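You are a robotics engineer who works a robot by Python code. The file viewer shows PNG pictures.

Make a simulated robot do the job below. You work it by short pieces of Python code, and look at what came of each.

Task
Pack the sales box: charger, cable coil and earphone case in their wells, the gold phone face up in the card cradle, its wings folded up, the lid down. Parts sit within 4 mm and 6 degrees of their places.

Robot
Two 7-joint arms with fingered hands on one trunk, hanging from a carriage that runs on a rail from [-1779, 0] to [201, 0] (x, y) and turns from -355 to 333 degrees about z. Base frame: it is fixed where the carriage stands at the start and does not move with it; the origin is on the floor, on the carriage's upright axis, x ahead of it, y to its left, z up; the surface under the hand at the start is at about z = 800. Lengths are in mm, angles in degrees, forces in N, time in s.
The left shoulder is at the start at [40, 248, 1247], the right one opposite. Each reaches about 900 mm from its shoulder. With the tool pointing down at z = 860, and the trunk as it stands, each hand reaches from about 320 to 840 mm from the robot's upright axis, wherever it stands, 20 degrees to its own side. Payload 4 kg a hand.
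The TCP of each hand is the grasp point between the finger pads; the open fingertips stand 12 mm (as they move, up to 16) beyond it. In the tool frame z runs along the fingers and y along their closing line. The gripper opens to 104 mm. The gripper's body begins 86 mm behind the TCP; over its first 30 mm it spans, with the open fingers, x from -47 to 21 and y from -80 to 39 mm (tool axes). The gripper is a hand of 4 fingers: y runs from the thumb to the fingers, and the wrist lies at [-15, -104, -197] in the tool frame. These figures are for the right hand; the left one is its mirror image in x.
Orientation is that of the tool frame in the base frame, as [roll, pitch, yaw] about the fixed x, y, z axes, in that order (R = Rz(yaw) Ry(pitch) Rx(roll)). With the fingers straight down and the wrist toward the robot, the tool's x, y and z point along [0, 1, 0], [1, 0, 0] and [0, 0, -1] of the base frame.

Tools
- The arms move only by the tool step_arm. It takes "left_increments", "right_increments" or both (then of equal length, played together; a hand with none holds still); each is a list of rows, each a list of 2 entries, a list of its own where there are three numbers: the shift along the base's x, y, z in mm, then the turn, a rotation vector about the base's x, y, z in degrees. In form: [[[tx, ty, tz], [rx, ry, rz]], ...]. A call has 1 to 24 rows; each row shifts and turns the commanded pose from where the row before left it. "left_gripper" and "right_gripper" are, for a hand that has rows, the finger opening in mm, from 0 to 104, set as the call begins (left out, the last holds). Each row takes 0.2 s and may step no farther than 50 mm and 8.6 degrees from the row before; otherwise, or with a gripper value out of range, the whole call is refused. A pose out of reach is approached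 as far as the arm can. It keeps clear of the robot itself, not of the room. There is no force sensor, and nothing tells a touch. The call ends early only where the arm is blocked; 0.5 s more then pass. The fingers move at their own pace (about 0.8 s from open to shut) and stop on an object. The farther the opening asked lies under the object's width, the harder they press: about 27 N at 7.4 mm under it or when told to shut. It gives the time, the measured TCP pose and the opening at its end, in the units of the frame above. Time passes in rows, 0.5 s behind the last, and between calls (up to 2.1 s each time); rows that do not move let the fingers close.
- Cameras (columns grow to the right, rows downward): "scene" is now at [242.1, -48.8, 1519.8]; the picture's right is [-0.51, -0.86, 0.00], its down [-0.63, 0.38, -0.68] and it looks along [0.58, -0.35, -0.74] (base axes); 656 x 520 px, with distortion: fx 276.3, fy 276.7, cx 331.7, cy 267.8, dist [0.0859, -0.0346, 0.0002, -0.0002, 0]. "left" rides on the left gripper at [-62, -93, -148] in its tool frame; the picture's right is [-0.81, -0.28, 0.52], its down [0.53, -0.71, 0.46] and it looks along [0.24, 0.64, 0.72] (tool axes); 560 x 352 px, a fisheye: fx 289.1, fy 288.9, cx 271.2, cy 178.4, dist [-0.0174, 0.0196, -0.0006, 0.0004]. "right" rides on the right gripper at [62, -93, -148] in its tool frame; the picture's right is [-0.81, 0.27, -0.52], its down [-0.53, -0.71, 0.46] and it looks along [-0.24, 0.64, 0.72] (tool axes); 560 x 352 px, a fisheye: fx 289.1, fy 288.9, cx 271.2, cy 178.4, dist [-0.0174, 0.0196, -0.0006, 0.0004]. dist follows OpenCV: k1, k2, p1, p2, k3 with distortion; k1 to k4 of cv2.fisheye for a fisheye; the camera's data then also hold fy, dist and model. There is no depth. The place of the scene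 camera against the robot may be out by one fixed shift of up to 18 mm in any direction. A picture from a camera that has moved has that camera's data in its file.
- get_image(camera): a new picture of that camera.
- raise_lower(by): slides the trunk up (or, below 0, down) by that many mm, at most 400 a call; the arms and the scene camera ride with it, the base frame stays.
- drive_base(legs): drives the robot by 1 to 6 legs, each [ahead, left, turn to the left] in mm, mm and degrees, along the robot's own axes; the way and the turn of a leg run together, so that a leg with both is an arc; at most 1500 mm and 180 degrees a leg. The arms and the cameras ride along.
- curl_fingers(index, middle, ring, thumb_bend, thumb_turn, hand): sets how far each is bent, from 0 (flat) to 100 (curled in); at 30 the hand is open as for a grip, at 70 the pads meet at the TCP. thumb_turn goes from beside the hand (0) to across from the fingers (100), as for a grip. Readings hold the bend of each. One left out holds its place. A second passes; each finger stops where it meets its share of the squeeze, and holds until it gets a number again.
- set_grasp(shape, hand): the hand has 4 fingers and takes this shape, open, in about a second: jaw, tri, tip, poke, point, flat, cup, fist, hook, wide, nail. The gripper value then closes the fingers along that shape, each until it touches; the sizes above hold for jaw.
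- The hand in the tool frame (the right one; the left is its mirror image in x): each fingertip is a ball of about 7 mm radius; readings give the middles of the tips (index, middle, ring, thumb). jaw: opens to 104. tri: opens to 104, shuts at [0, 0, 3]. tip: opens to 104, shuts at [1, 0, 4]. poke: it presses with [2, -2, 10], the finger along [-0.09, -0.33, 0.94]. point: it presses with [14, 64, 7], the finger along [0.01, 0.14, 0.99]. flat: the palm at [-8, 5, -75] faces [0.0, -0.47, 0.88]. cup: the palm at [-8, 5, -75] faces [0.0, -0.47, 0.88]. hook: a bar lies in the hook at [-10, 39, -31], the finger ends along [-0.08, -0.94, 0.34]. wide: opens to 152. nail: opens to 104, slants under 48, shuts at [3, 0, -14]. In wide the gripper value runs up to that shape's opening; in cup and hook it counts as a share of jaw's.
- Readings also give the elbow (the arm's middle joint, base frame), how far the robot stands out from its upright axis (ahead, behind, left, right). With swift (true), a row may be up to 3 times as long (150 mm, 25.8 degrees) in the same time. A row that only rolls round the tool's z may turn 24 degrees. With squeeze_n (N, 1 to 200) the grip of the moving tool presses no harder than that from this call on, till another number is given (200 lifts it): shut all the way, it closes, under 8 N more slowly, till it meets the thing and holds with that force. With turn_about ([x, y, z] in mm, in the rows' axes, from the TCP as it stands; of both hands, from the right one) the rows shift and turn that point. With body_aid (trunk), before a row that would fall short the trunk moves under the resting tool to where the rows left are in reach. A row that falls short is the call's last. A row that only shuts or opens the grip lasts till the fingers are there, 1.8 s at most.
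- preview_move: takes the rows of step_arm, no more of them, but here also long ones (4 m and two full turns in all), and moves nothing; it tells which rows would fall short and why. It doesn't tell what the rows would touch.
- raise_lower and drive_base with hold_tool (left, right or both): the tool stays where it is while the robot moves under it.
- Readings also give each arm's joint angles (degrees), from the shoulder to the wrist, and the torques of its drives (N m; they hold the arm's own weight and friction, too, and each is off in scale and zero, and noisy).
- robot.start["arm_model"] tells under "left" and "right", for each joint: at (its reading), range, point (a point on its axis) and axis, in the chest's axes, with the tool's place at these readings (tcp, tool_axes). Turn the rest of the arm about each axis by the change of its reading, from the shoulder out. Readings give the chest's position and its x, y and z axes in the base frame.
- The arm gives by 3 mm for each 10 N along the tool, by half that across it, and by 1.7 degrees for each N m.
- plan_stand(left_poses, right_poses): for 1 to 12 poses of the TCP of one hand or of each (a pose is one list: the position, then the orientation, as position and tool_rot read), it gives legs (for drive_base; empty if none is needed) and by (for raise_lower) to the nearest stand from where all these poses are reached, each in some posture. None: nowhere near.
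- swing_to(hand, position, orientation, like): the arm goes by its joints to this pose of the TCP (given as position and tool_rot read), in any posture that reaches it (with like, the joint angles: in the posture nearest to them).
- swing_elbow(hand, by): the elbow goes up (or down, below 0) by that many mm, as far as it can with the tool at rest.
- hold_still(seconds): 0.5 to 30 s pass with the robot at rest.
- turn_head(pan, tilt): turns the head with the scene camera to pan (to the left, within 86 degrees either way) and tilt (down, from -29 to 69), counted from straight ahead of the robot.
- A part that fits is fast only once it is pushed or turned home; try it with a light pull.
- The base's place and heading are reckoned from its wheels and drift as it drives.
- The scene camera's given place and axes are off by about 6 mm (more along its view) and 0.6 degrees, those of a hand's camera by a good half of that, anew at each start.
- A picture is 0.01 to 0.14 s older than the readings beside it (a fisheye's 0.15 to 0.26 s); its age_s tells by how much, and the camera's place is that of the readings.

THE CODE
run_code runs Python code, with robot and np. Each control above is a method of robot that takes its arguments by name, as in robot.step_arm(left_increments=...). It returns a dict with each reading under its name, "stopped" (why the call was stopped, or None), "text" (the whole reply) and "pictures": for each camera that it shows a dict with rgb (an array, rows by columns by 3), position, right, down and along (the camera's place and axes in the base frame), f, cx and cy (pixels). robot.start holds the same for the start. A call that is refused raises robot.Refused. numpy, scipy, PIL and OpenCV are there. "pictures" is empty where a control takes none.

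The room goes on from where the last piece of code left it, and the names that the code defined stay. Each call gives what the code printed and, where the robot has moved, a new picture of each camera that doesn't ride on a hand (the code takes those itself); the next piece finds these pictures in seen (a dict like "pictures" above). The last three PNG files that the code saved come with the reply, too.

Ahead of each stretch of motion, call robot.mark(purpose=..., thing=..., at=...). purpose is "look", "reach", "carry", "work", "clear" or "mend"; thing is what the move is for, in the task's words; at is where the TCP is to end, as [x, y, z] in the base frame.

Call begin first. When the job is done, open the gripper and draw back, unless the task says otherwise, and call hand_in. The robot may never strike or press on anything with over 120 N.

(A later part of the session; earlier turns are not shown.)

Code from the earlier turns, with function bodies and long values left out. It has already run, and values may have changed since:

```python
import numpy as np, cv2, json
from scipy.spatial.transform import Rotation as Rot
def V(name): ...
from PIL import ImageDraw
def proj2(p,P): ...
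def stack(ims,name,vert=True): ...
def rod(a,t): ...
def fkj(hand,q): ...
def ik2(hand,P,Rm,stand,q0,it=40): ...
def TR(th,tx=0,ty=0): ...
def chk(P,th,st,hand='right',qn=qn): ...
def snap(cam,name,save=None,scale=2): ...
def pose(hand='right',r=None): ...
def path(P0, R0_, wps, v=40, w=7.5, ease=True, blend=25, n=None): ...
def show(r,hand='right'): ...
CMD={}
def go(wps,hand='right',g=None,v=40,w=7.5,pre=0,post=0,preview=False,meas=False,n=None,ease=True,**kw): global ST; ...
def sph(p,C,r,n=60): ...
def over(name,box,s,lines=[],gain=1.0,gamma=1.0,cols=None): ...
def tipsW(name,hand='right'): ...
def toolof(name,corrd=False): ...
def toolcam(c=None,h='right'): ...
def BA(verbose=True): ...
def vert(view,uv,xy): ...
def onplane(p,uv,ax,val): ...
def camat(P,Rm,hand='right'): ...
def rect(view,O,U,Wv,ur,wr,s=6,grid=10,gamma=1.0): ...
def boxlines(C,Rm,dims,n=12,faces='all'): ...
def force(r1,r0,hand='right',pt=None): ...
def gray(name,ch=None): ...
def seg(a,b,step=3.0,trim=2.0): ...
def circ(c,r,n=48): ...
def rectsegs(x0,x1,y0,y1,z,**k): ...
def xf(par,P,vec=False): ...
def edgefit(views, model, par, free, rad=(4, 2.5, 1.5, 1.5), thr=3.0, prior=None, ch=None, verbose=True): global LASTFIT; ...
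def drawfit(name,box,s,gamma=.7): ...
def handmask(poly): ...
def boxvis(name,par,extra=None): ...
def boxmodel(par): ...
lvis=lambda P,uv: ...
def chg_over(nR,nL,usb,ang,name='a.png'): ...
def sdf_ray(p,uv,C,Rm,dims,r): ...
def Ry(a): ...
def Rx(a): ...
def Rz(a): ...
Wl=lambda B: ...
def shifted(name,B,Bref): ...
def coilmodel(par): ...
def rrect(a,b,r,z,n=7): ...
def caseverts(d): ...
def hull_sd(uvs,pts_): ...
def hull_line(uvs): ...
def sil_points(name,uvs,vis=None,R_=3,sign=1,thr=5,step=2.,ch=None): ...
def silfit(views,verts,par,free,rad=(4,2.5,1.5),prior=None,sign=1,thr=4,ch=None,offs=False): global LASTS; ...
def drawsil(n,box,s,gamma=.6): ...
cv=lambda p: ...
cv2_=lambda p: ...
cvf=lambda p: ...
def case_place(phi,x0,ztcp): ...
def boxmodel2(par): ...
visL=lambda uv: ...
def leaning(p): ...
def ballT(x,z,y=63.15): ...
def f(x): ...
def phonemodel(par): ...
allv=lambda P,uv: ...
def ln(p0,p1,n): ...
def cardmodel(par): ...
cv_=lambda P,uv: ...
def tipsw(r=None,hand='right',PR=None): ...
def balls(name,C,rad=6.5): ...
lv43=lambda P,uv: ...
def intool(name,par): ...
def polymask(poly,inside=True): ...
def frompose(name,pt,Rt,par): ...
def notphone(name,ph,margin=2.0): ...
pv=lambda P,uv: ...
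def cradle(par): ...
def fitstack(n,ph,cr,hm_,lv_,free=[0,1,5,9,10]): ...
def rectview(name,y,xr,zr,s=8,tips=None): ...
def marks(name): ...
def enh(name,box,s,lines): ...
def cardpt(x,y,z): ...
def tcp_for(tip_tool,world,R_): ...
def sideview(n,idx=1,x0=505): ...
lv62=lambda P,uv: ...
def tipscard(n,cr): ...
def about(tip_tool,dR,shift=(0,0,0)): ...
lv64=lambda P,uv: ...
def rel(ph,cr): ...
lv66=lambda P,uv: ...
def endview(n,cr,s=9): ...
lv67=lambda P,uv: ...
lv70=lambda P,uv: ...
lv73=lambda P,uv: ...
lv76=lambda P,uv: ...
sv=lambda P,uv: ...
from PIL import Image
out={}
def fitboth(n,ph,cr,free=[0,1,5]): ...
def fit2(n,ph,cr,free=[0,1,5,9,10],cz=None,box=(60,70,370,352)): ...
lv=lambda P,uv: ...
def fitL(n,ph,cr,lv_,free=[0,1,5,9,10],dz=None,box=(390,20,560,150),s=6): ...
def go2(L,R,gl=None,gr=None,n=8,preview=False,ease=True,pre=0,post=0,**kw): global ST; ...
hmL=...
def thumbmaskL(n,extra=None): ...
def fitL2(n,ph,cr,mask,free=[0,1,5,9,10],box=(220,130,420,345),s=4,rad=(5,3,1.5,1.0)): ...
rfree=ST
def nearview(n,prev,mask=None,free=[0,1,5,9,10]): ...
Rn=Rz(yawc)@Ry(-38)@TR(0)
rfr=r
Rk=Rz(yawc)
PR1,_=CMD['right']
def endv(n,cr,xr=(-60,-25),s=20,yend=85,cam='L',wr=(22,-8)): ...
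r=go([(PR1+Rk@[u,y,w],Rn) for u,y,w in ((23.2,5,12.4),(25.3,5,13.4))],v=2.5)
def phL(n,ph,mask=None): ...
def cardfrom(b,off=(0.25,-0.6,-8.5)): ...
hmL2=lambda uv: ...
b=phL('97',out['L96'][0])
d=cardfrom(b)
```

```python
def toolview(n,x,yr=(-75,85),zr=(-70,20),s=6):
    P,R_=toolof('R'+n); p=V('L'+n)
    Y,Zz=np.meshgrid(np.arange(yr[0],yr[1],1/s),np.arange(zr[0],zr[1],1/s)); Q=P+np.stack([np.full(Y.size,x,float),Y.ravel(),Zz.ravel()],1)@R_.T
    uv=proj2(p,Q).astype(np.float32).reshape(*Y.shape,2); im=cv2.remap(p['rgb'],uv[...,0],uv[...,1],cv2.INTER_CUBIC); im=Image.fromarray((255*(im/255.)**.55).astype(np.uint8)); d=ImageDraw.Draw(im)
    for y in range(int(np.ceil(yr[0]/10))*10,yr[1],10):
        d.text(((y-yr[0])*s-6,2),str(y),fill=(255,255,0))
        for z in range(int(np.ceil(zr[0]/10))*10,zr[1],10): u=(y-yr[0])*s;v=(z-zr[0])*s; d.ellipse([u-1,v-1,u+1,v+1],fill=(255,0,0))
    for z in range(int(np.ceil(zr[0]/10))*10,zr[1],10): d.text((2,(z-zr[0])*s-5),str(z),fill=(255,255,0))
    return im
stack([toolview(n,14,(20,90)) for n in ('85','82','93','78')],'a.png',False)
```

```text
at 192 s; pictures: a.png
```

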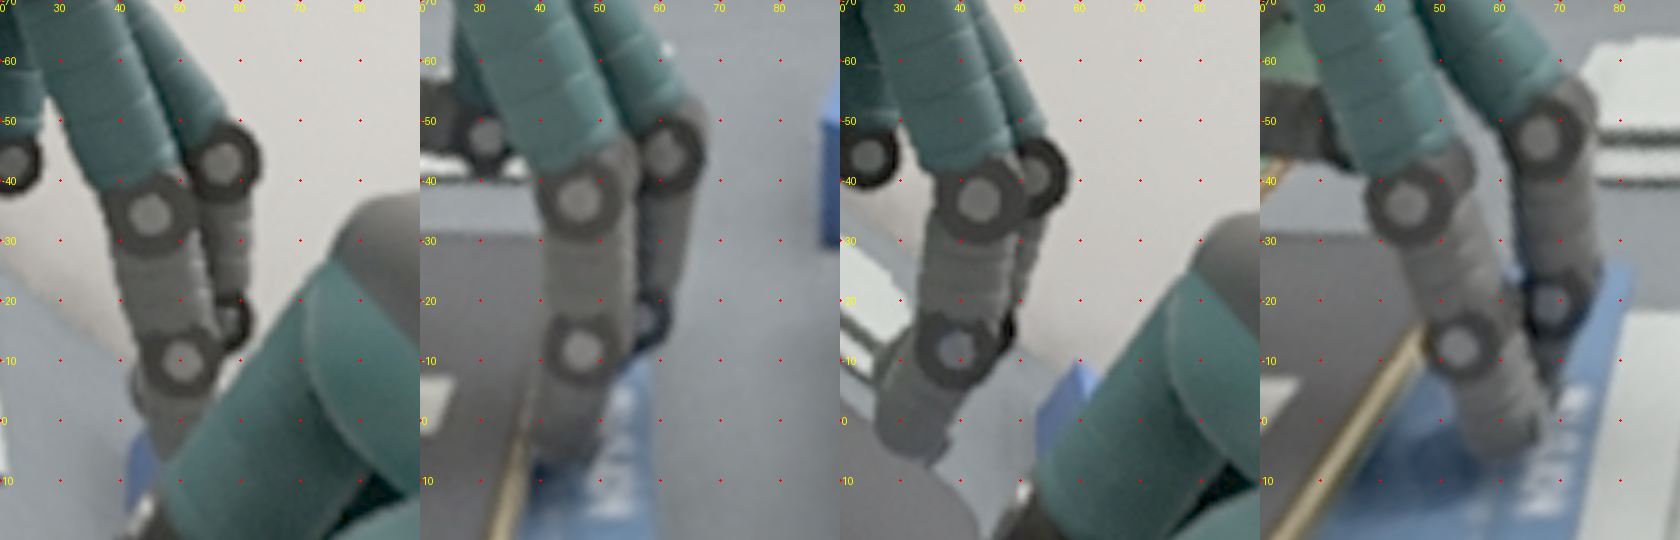

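```python
Cc0=np.array([600.9,-258.2,813.5]); yawc=0.6; Rf=TR(yawc)
Pup=cardpt(14,-5,42)
robot.mark(purpose="reach",thing="far wing of the card cradle",at=cardpt(17,-5,0).round().tolist())
P0,_=CMD['right']
wps=[(P0+[-5,-1,1],Rn),(P0+[-7,-6,18],Rn),(Pup,Rf)]
go(wps,v=25,w=7.5,preview=True)
```

```text
8 every row is in reach
right fingertips at the last pose, as now bent (base frame): [[646.0, -255.0, 852.0], [646.0, -273.0, 852.0], [607.0, -289.0, 911.0], [582.0, -264.0, 853.0]]
at 192 s; pictures: scene
```

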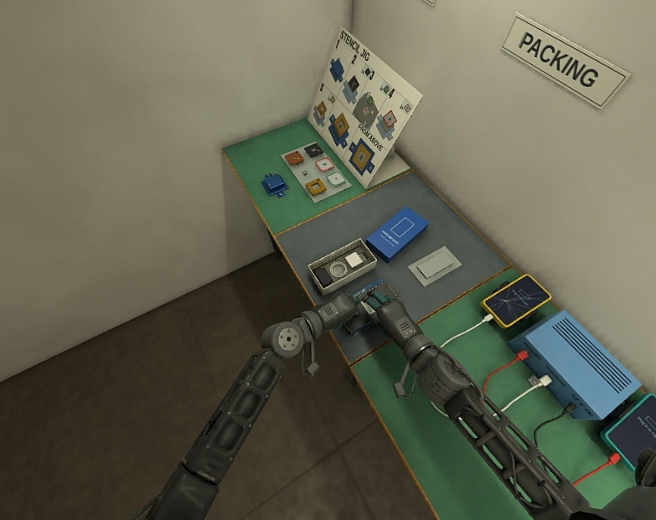

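```python
r=go(wps,v=22,w=7.0,n=10)
snap('left','L98','b.png')
r=robot.curl_fingers(index=95,middle=40,thumb_bend=15,hand='right'); ST=r; show(r)
print(force(r,rfree,'left')[0])
snap('left','L99','b.png'); snap('right','R99','c.png')
b=edgefit({'L99':lambda P,uv:hmL2(uv)|((uv[:,0]<335)&hmL(uv))},phonemodel,out['L96'][0],[0,1,2,3,4,5],rad=(3,1.5,1.0),ch=(1,0,0)); d=cardfrom(b)
stack([endv('99',d),toolview('99',-9,(20,90))],'a.png',False)
```

```text
t 194.4 stopped None P [613.2, -264.2, 856.6] R [179.8, 0.1, 90.4] open 50.0 
 tips [[8.7, 31.1, 3.2], [-8.8, 31.6, 3.3], [-24.7, -6.8, -54.4], [-0.3, -33.5, 2.7]] bend [51.0, 51.0, 95.0, 50.0, 100.0] 
 q [-12.8, 45.1, -18.1, 125.3, 13.1, -63.2, 40.3] tq [4.09, 6.31, 5.63, 7.36, -0.44, 0.7, 0.04] elbow [209.8, -470.2, 1059.8] chest [199.1, -0.7, 1296.7]
t 195.6 stopped None P [613.3, -264.0, 856.7] R [179.7, 0.1, 90.3] open 45.4 
 tips [[5.0, -10.3, -11.2], [-11.5, 45.4, 4.4], [-24.7, -6.8, -54.4], [-5.7, -69.4, -2.9]] bend [79.0, 40.0, 95.0, 23.0, 100.0] 
 q [-12.9, 45.1, -18.0, 125.3, 13.0, -63.0, 40.3] tq [4.61, 6.84, 5.42, 7.11, -0.34, 0.6, 0.01] elbow [209.8, -470.2, 1059.8] chest [199.1, -0.7, 1296.7]
[ 0.74  2.23 14.83]
fit [ 599.9  -257.55  823.41    0.19   -0.15    0.72   71.65  159.62   43.89   19.42    3.19] n [87] med 0.1
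at 196 s; pictures: scene, b.png, c.png, a.png
```

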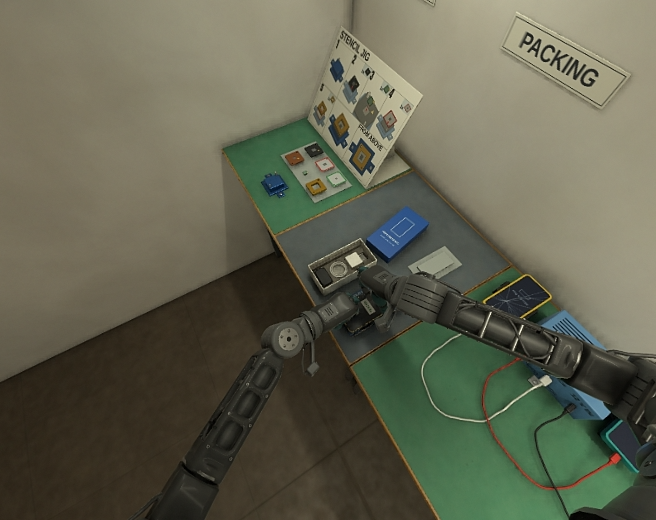

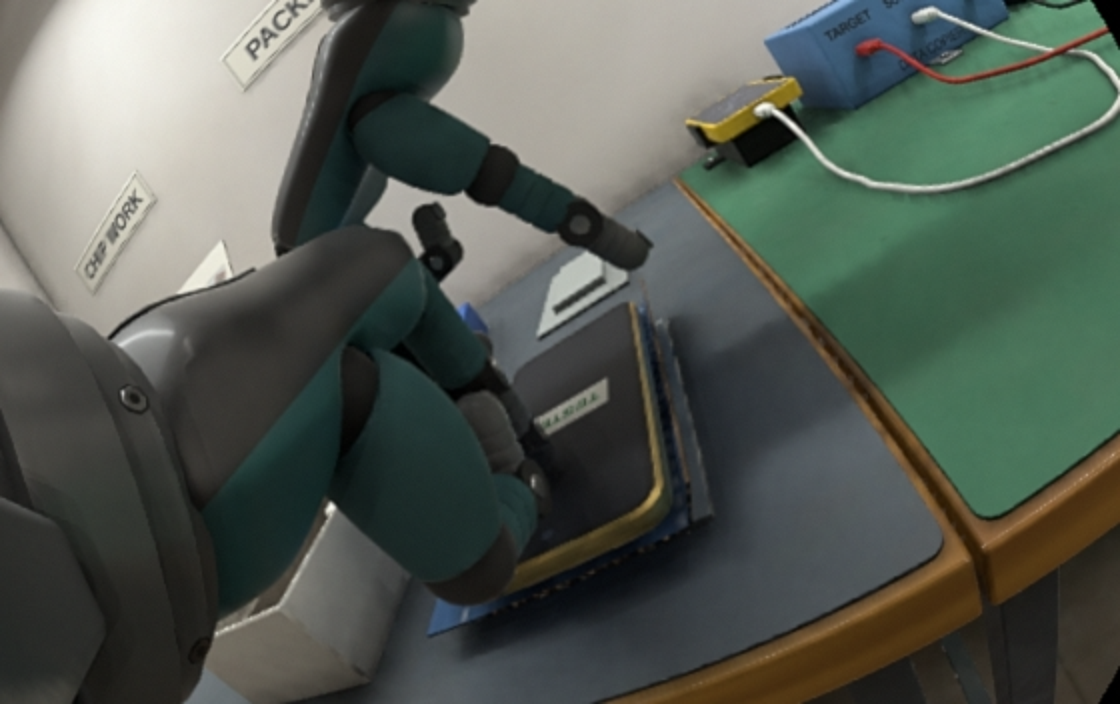

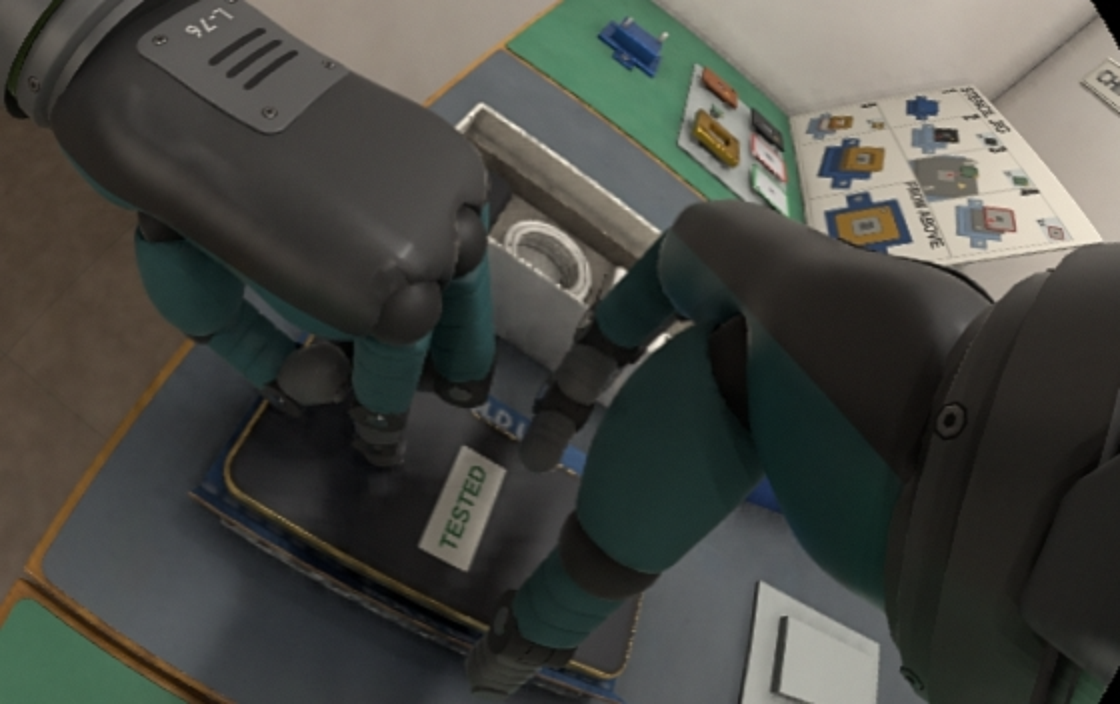

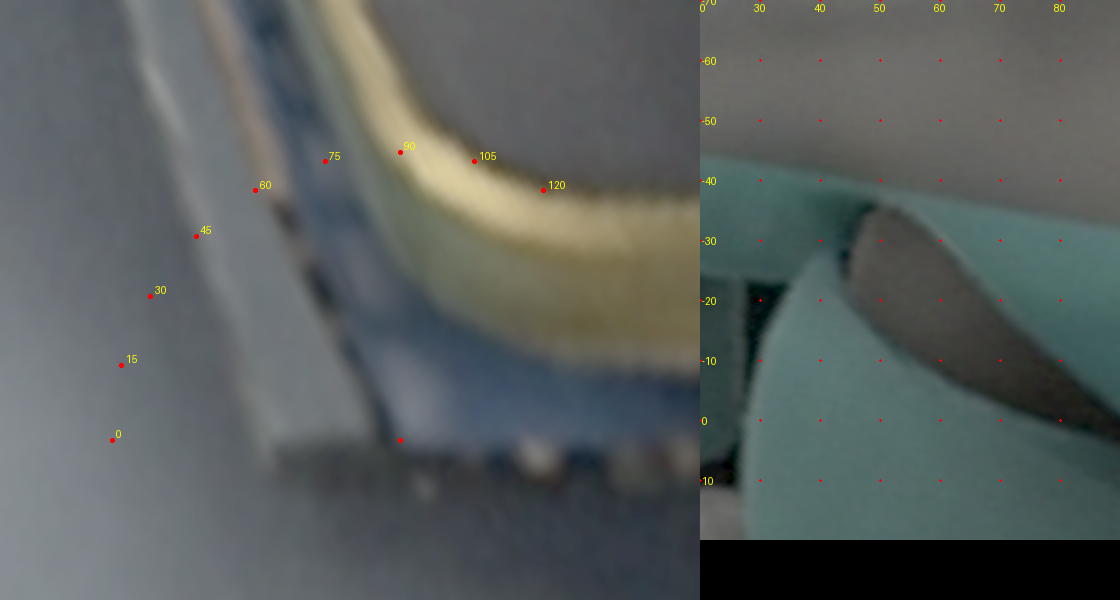

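```python
mid=np.array([-11.5,45.4,4.4])
r=go([(tcp_for(mid,cardpt(65,-15,14),Rf),Rf)],v=10)
snap('right','R100','b.png'); snap('left','L100')
hmR=handmask([(0,0),(250,0),(250,205),(205,238),(170,238),(125,200),(0,200)])
hmR2=handmask([(230,352),(230,315),(285,250),(290,215),(258,240),(258,200),(335,98),(560,98),(560,352),(445,352),(445,290),(400,235),(345,255),(325,300),(265,352)])
ph=out['L96'][0].copy(); ph[2]=822.3
a=edgefit({'R100':lambda P,uv:hmR(uv)&hmR2(uv)},phonemodel,ph,[0,1,2,3,4,5],rad=(5,3,1.5,1.0),ch=(1,0,0)); drawfit('R100',(60,90,370,352),3).save('a.png'); print(toolof('R100')[0],tipsw(PR=toolof('R100')))
```

```text
t 197.0 stopped None P [619.5, -262.8, 832.7] R [179.7, 0.1, 90.3] open 46.1 
 tips [[4.2, -16.6, -32.6], [-11.5, 45.4, 4.4], [-24.7, -6.8, -54.4], [-6.0, -69.4, -3.4]] bend [87.0, 40.0, 95.0, 17.0, 100.0] 
 q [-12.1, 43.2, -19.8, 121.2, 11.2, -60.2, 39.7] tq [4.12, 6.53, 5.41, 7.48, -0.32, 0.57, 0.03] elbow [212.8, -463.5, 1053.2] chest [199.1, -0.7, 1296.7]
fit [ 600.25 -258.16  822.04   -0.15    0.24    0.5    71.65  159.62   43.89   19.42    3.19] n [83] med 0.1
[ 619.65 -262.81  831.45] [[ 602.97 -258.67  864.01]
 [ 665.14 -273.99  827.15]
 [ 612.95 -287.46  885.89]
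 [ 550.29 -269.31  834.75]]
at 197 s; pictures: scene, b.png, a.png
```

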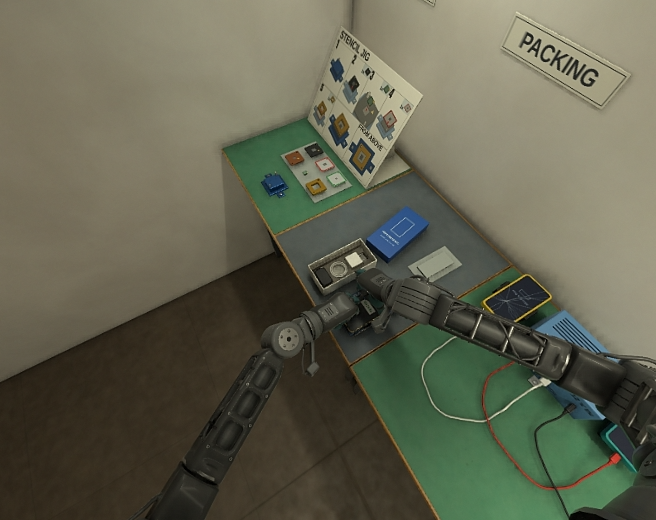

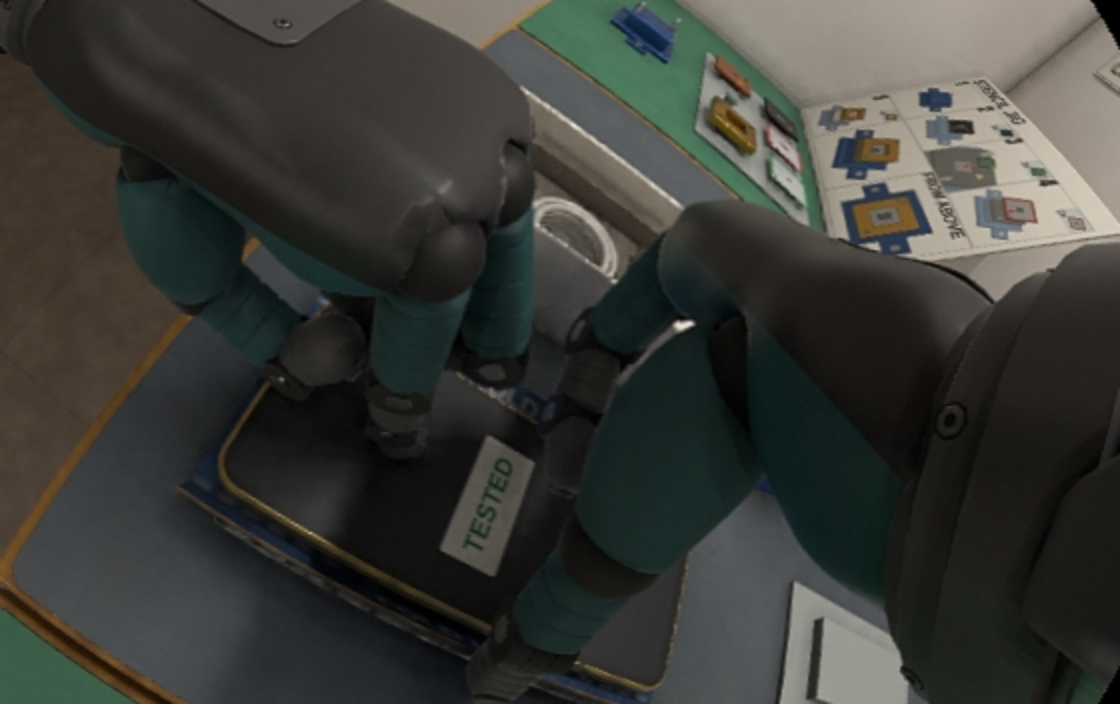

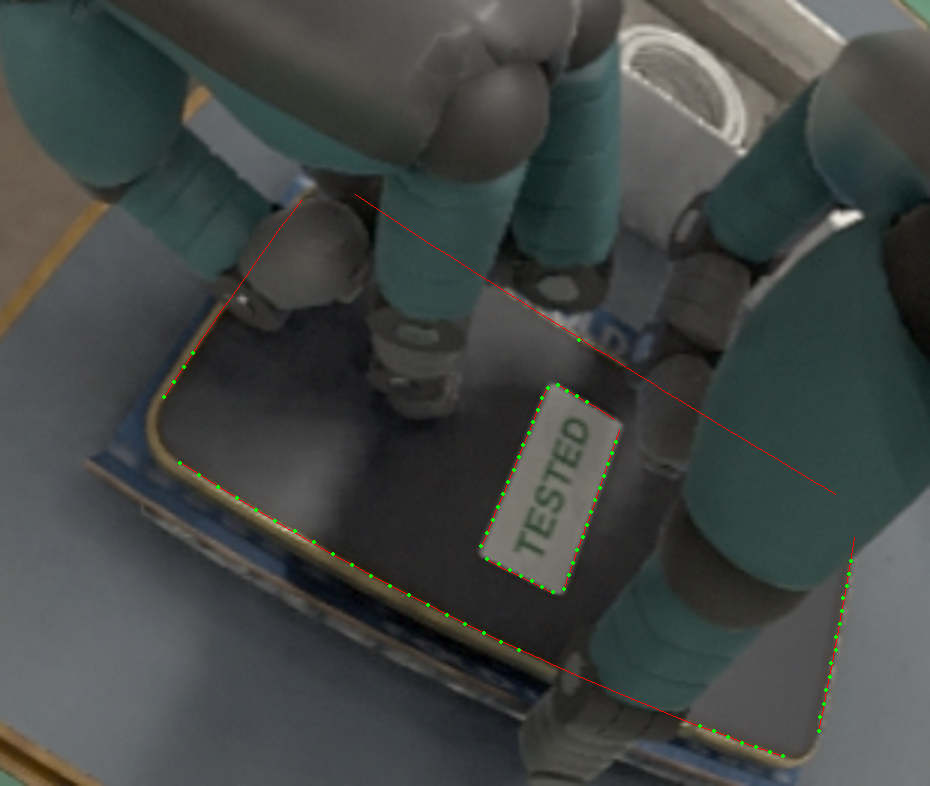

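```python
stack([toolview(n,-3,(30,100)) for n in ('85','82','78','81')],'a.png',False)
Image.fromarray(V('L100')['rgb']).resize((1120,704),Image.BICUBIC).save('b.png')
```

```text
at 197 s; pictures: a.png, b.png
```

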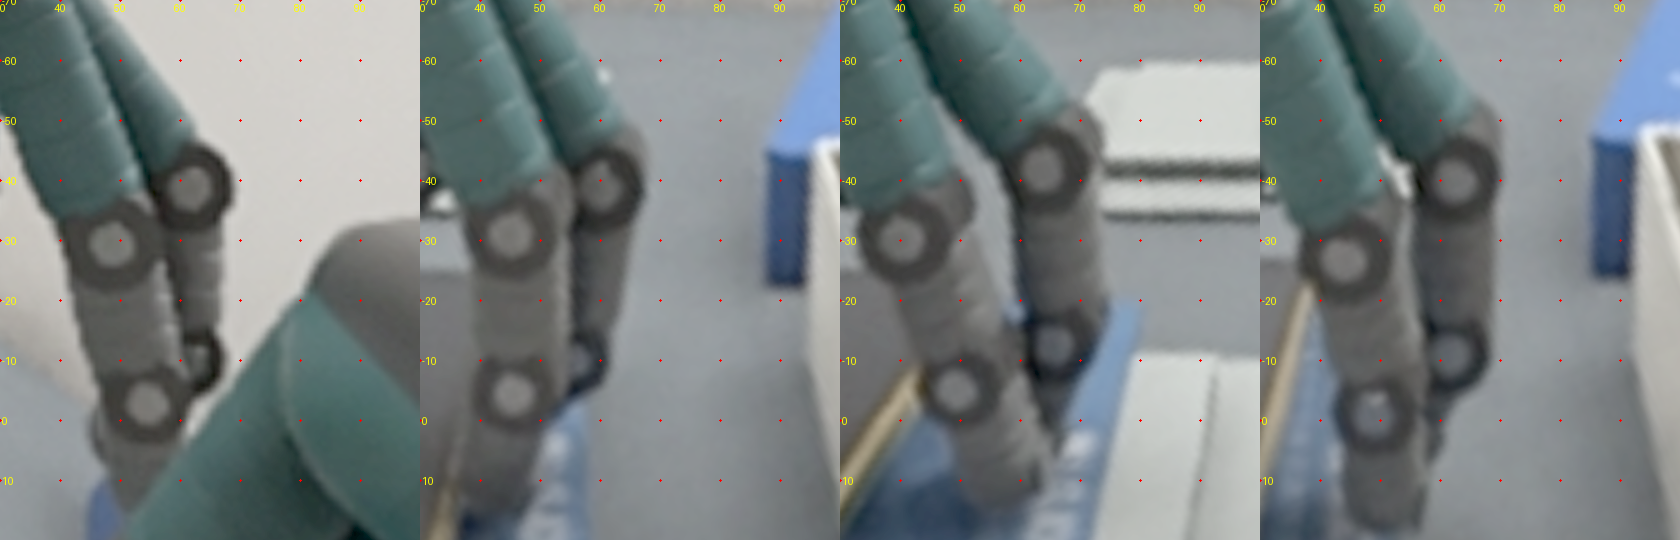

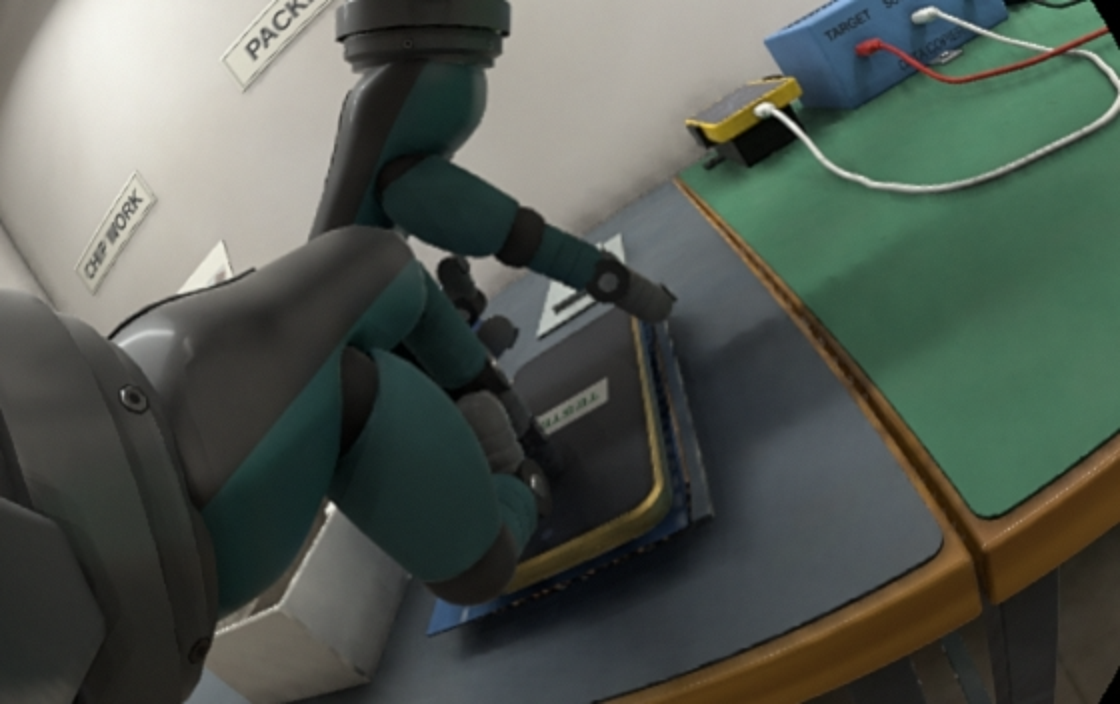

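```python
Cc0=np.array([600.6,-258.2,813.5]); Rf7=Rz(yawc)@Ry(7)@TR(0)
r=go([(tcp_for(mid,cardpt(54.5,-15,13),Rf7),Rf7)],v=10,w=5)
r=robot.curl_fingers(middle=33,hand='right'); ST=r; show(r)
mid=np.array(r['right_fingertips'][1]); print(mid)
r=go([(tcp_for(mid,cardpt(63.3,-15,9),Rf7),Rf7),(tcp_for(mid,cardpt(63.3,-15,-3.3),Rf7),Rf7)],v=6)
rfr=r
snap('right','R101','b.png'); snap('left','L101','a.png'); print(tipsw())
```

```text
t 197.9 stopped None P [609.5, -263.1, 834.9] R [-173.1, 0.2, 90.4] open 54.4 
 tips [[3.8, -15.2, -44.4], [-11.5, 45.4, 4.4], [-24.7, -6.8, -54.4], [-6.0, -69.4, -3.4]] bend [92.0, 40.0, 95.0, 16.0, 100.0] 
 q [-8.2, 43.7, -20.7, 121.1, 18.2, -68.3, 37.4] tq [5.84, 6.47, 5.6, 6.76, -0.19, 0.48, -0.02] elbow [229.3, -463.0, 1053.4] chest [199.1, -0.7, 1296.7]
t 199.6 stopped None P [609.4, -263.8, 836.9] R [-173.1, 0.2, 90.4] open 60.3 
 tips [[4.9, -12.3, -48.7], [-11.2, 54.5, 3.8], [-24.7, -6.8, -54.4], [-6.2, -71.5, -4.5]] bend [95.0, 33.0, 95.0, 15.0, 100.0] 
 q [-8.3, 43.7, -20.7, 121.3, 18.1, -68.4, 37.5] tq [5.07, 6.15, 5.29, 7.16, -0.34, 0.45, 0.07] elbow [228.6, -463.9, 1054.4] chest [199.1, -0.7, 1296.7]
[-11.2  54.5   3.8]
t 201.1 stopped None P [608.6, -263.0, 821.3] R [-173.1, 0.2, 90.4] open 60.3 
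 tips [[4.9, -12.3, -48.7], [-11.2, 54.5, 3.8], [-24.7, -6.8, -54.4], [-6.2, -71.5, -4.5]] bend [95.0, 33.0, 95.0, 14.0, 100.0] 
 q [-8.5, 42.7, -21.6, 119.0, 16.8, -66.3, 37.3] tq [4.66, 6.96, 5.66, 7.46, -0.26, 0.53, 0.03] elbow [227.0, -460.7, 1047.2] chest [199.1, -0.7, 1296.7]
[[ 602.2  -257.97  871.11]
 [ 662.33 -273.86  811.02]
 [ 608.56 -287.51  876.21]
 [ 538.2  -269.65  834.38]]
at 201 s; pictures: scene, b.png, a.png
```

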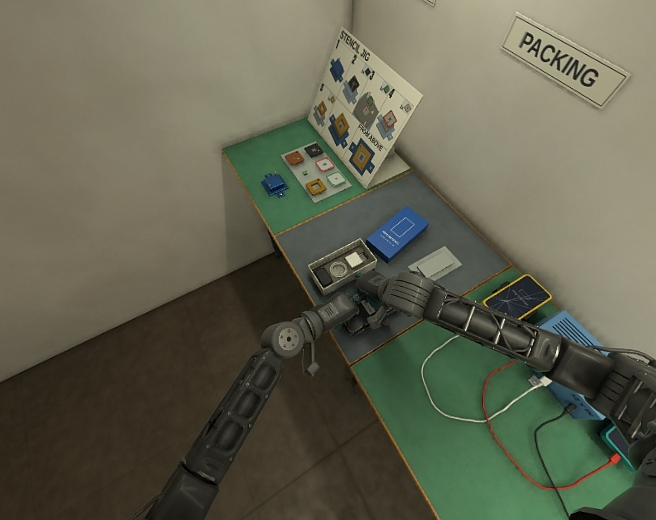

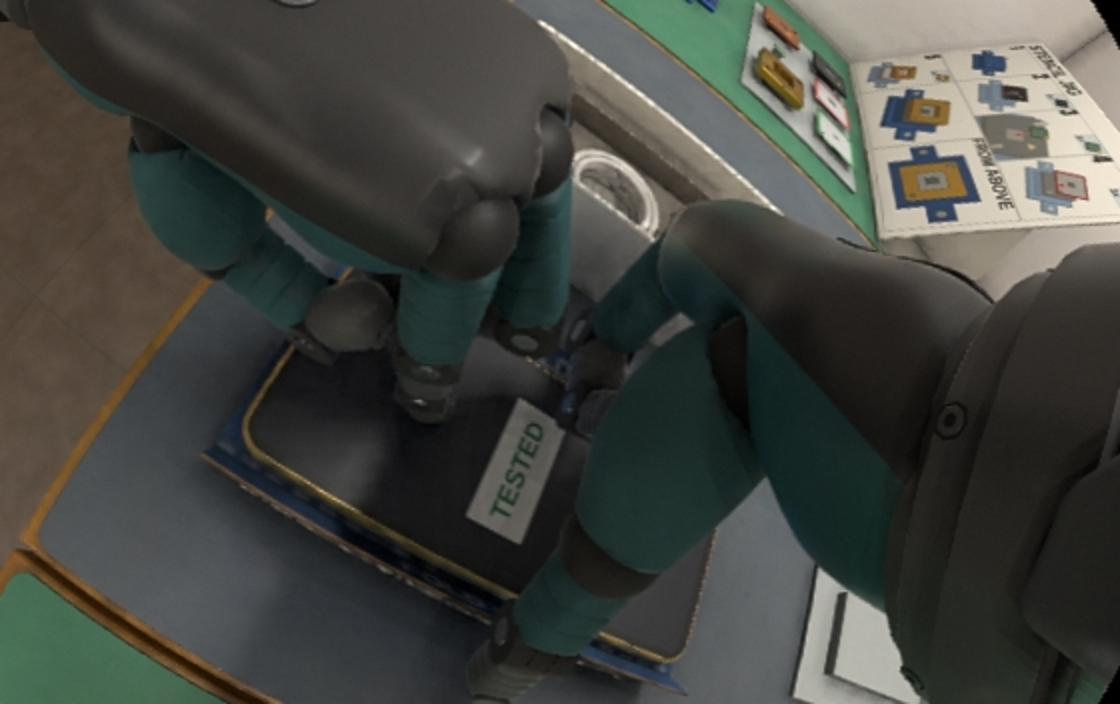

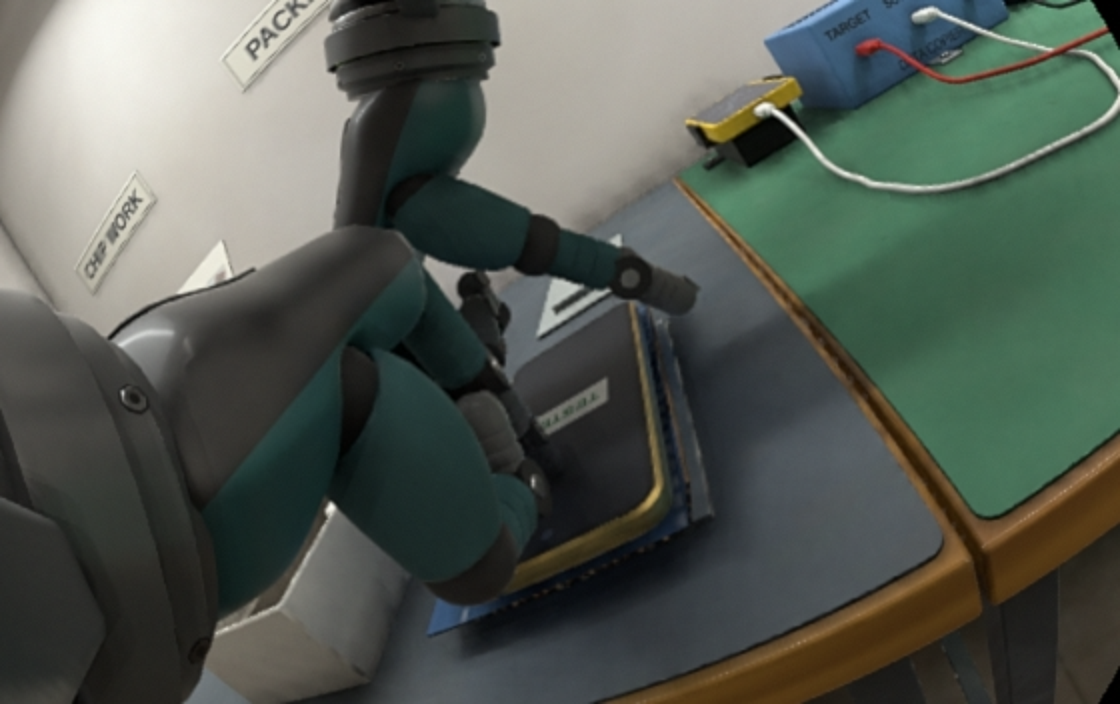

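```python
robot.mark(purpose="work",thing="far wing of the card cradle, folding it up",at=tcp_for(mid,cardpt(45,-15,10),Rf7).round().tolist())
def mp(pts): return [(tcp_for(mid,cardpt(x,-15,w),Rf7),Rf7) for x,w in pts]
r=go(mp([(62,-5.3),(58,-5.2),(55.5,-3.8)]),v=2.5)
print(force(r,rfr,'right')[0],force(r,rfree,'left')[0],tipsw()[1])
snap('right','R102'); snap('left','L102')
def looks(n):
    b=edgefit({'L'+n:lambda P,uv:hmL(uv)&(uv[:,0]<335)},phonemodel,out['L96'][0],[0,1,2,3,4,5],rad=(4,2,1.0),ch=(1,0,0)); d=cardfrom(b)
    stack([endv(n,d,(25,60)),Image.fromarray(V('L'+n)['rgb'][130:340,190:380]).resize((543,600),Image.BICUBIC)],'a.png',False); return b,d
b,d=looks('102')
```

```text
t 202.8 stopped None P [603.9, -262.6, 820.1] R [-173.1, 0.3, 90.4] open 60.3 
 tips [[4.9, -12.3, -48.7], [-10.9, 54.6, 2.7], [-24.7, -6.8, -54.4], [-6.2, -71.5, -4.5]] bend [95.0, 34.0, 95.0, 14.0, 100.0] 
 q [-10.0, 43.3, -21.2, 120.0, 16.3, -65.9, 37.8] tq [4.09, 5.88, 4.02, 7.25, 0.24, 0.08, -0.03] elbow [220.2, -462.8, 1051.5] chest [199.5, -0.8, 1296.6]
[ 2.8 -0.8  0.6] [-0.58  3.18 15.4 ] [ 657.86 -273.17  810.92]
fit [ 600.31 -258.55  822.54    0.11    0.16    0.54   71.65  159.62   43.89   19.42    3.19] n [87] med 0.09
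at 203 s; pictures: scene, a.png
```

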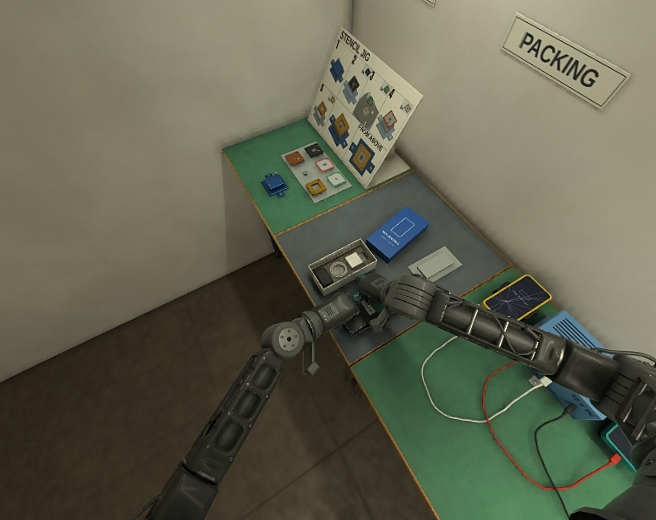

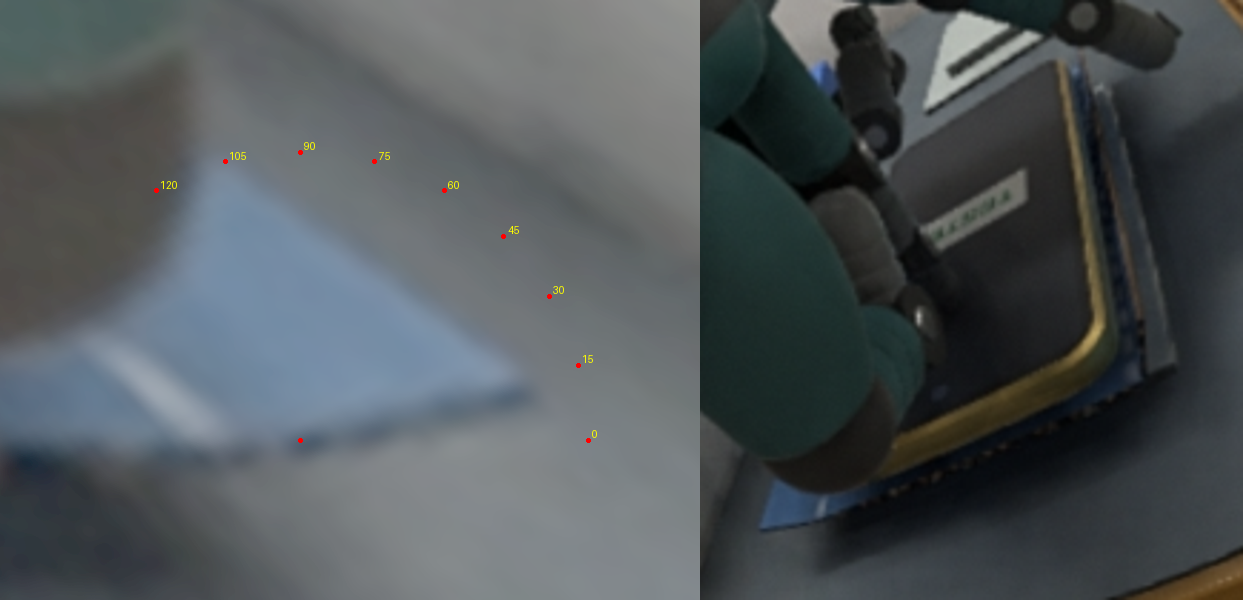

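```python
crop=lambda n,bx,s:Image.fromarray((255*(V(n)['rgb'][bx[1]:bx[3],bx[0]:bx[2]]/255.)**.6).astype(np.uint8)).resize(((bx[2]-bx[0])*s,(bx[3]-bx[1])*s),Image.BICUBIC)
stack([crop('L101',(200,230,370,330),8),crop('L102',(200,230,370,330),8)],'a.png',True)
```

```text
at 203 s; pictures: a.png
```

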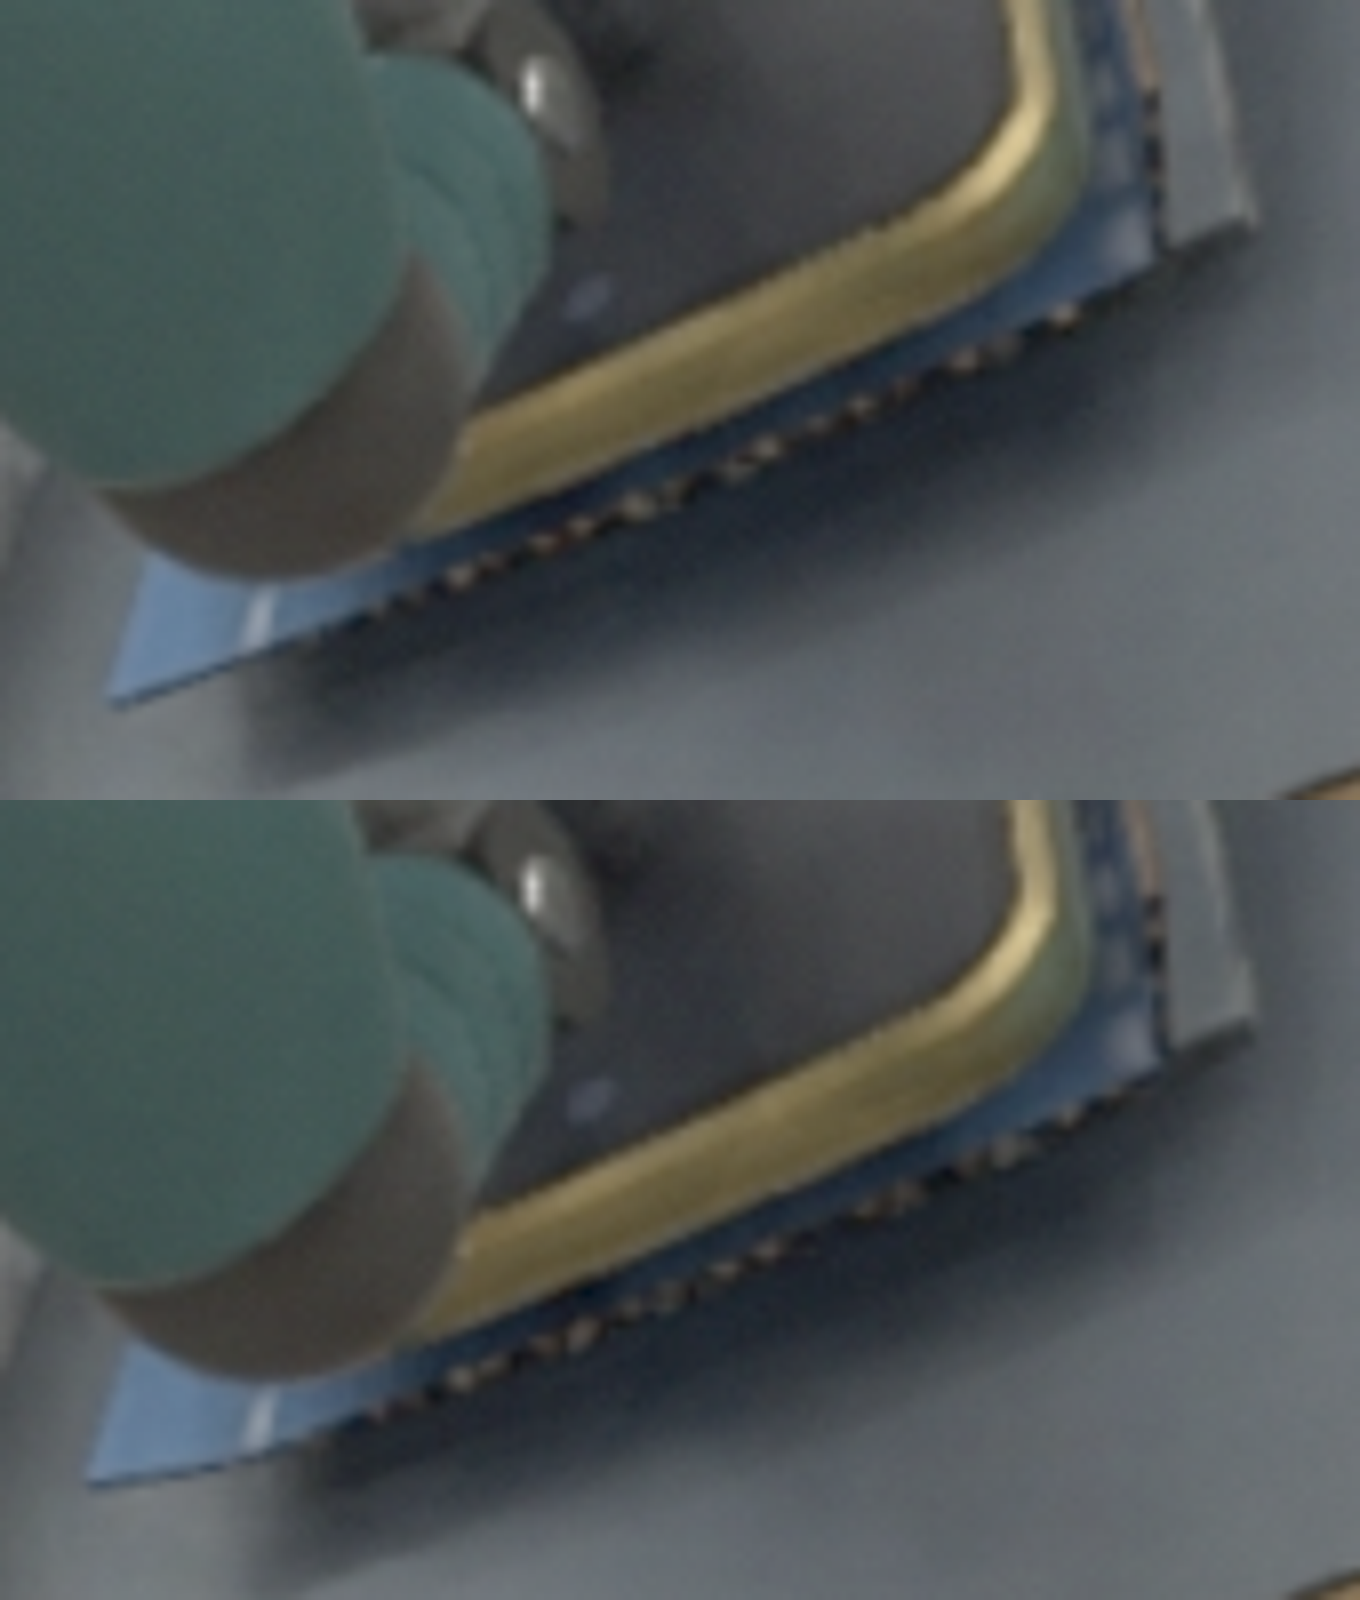

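```python
r=go(mp([(53,-1.5),(51,2.5),(48.5,6.5),(46.5,8.3)]),v=2.8)
print(force(r,rfr,'right')[0],force(r,rfree,'left')[0],tipsw()[1])
snap('right','R103','b.png'); snap('left','L103')
b,d=looks('103')
```

```text
t 204.7 stopped None P [594.4, -265.1, 833.0] R [-173.6, 0.3, 90.5] open 60.3 
 tips [[4.9, -12.3, -48.7], [-11.4, 57.2, 5.2], [-24.7, -6.8, -54.4], [-6.2, -71.5, -4.5]] bend [95.0, 32.0, 95.0, 14.0, 100.0] 
 q [-11.8, 44.6, -19.8, 123.2, 16.6, -67.0, 38.6] tq [2.4, 6.21, 3.58, 7.1, 0.28, -0.04, 0.01] elbow [214.0, -467.9, 1057.7] chest [199.6, -0.9, 1296.7]
[ 3.49 -0.88  1.76] [-1.05  2.32 15.07] [ 650.76 -276.07  821.52]
fit [ 599.99 -258.43  821.78    0.12    0.15   -1.07   71.65  159.62   43.89   19.42    3.19] n [87] med 0.1
at 205 s; pictures: scene, b.png, a.png
```

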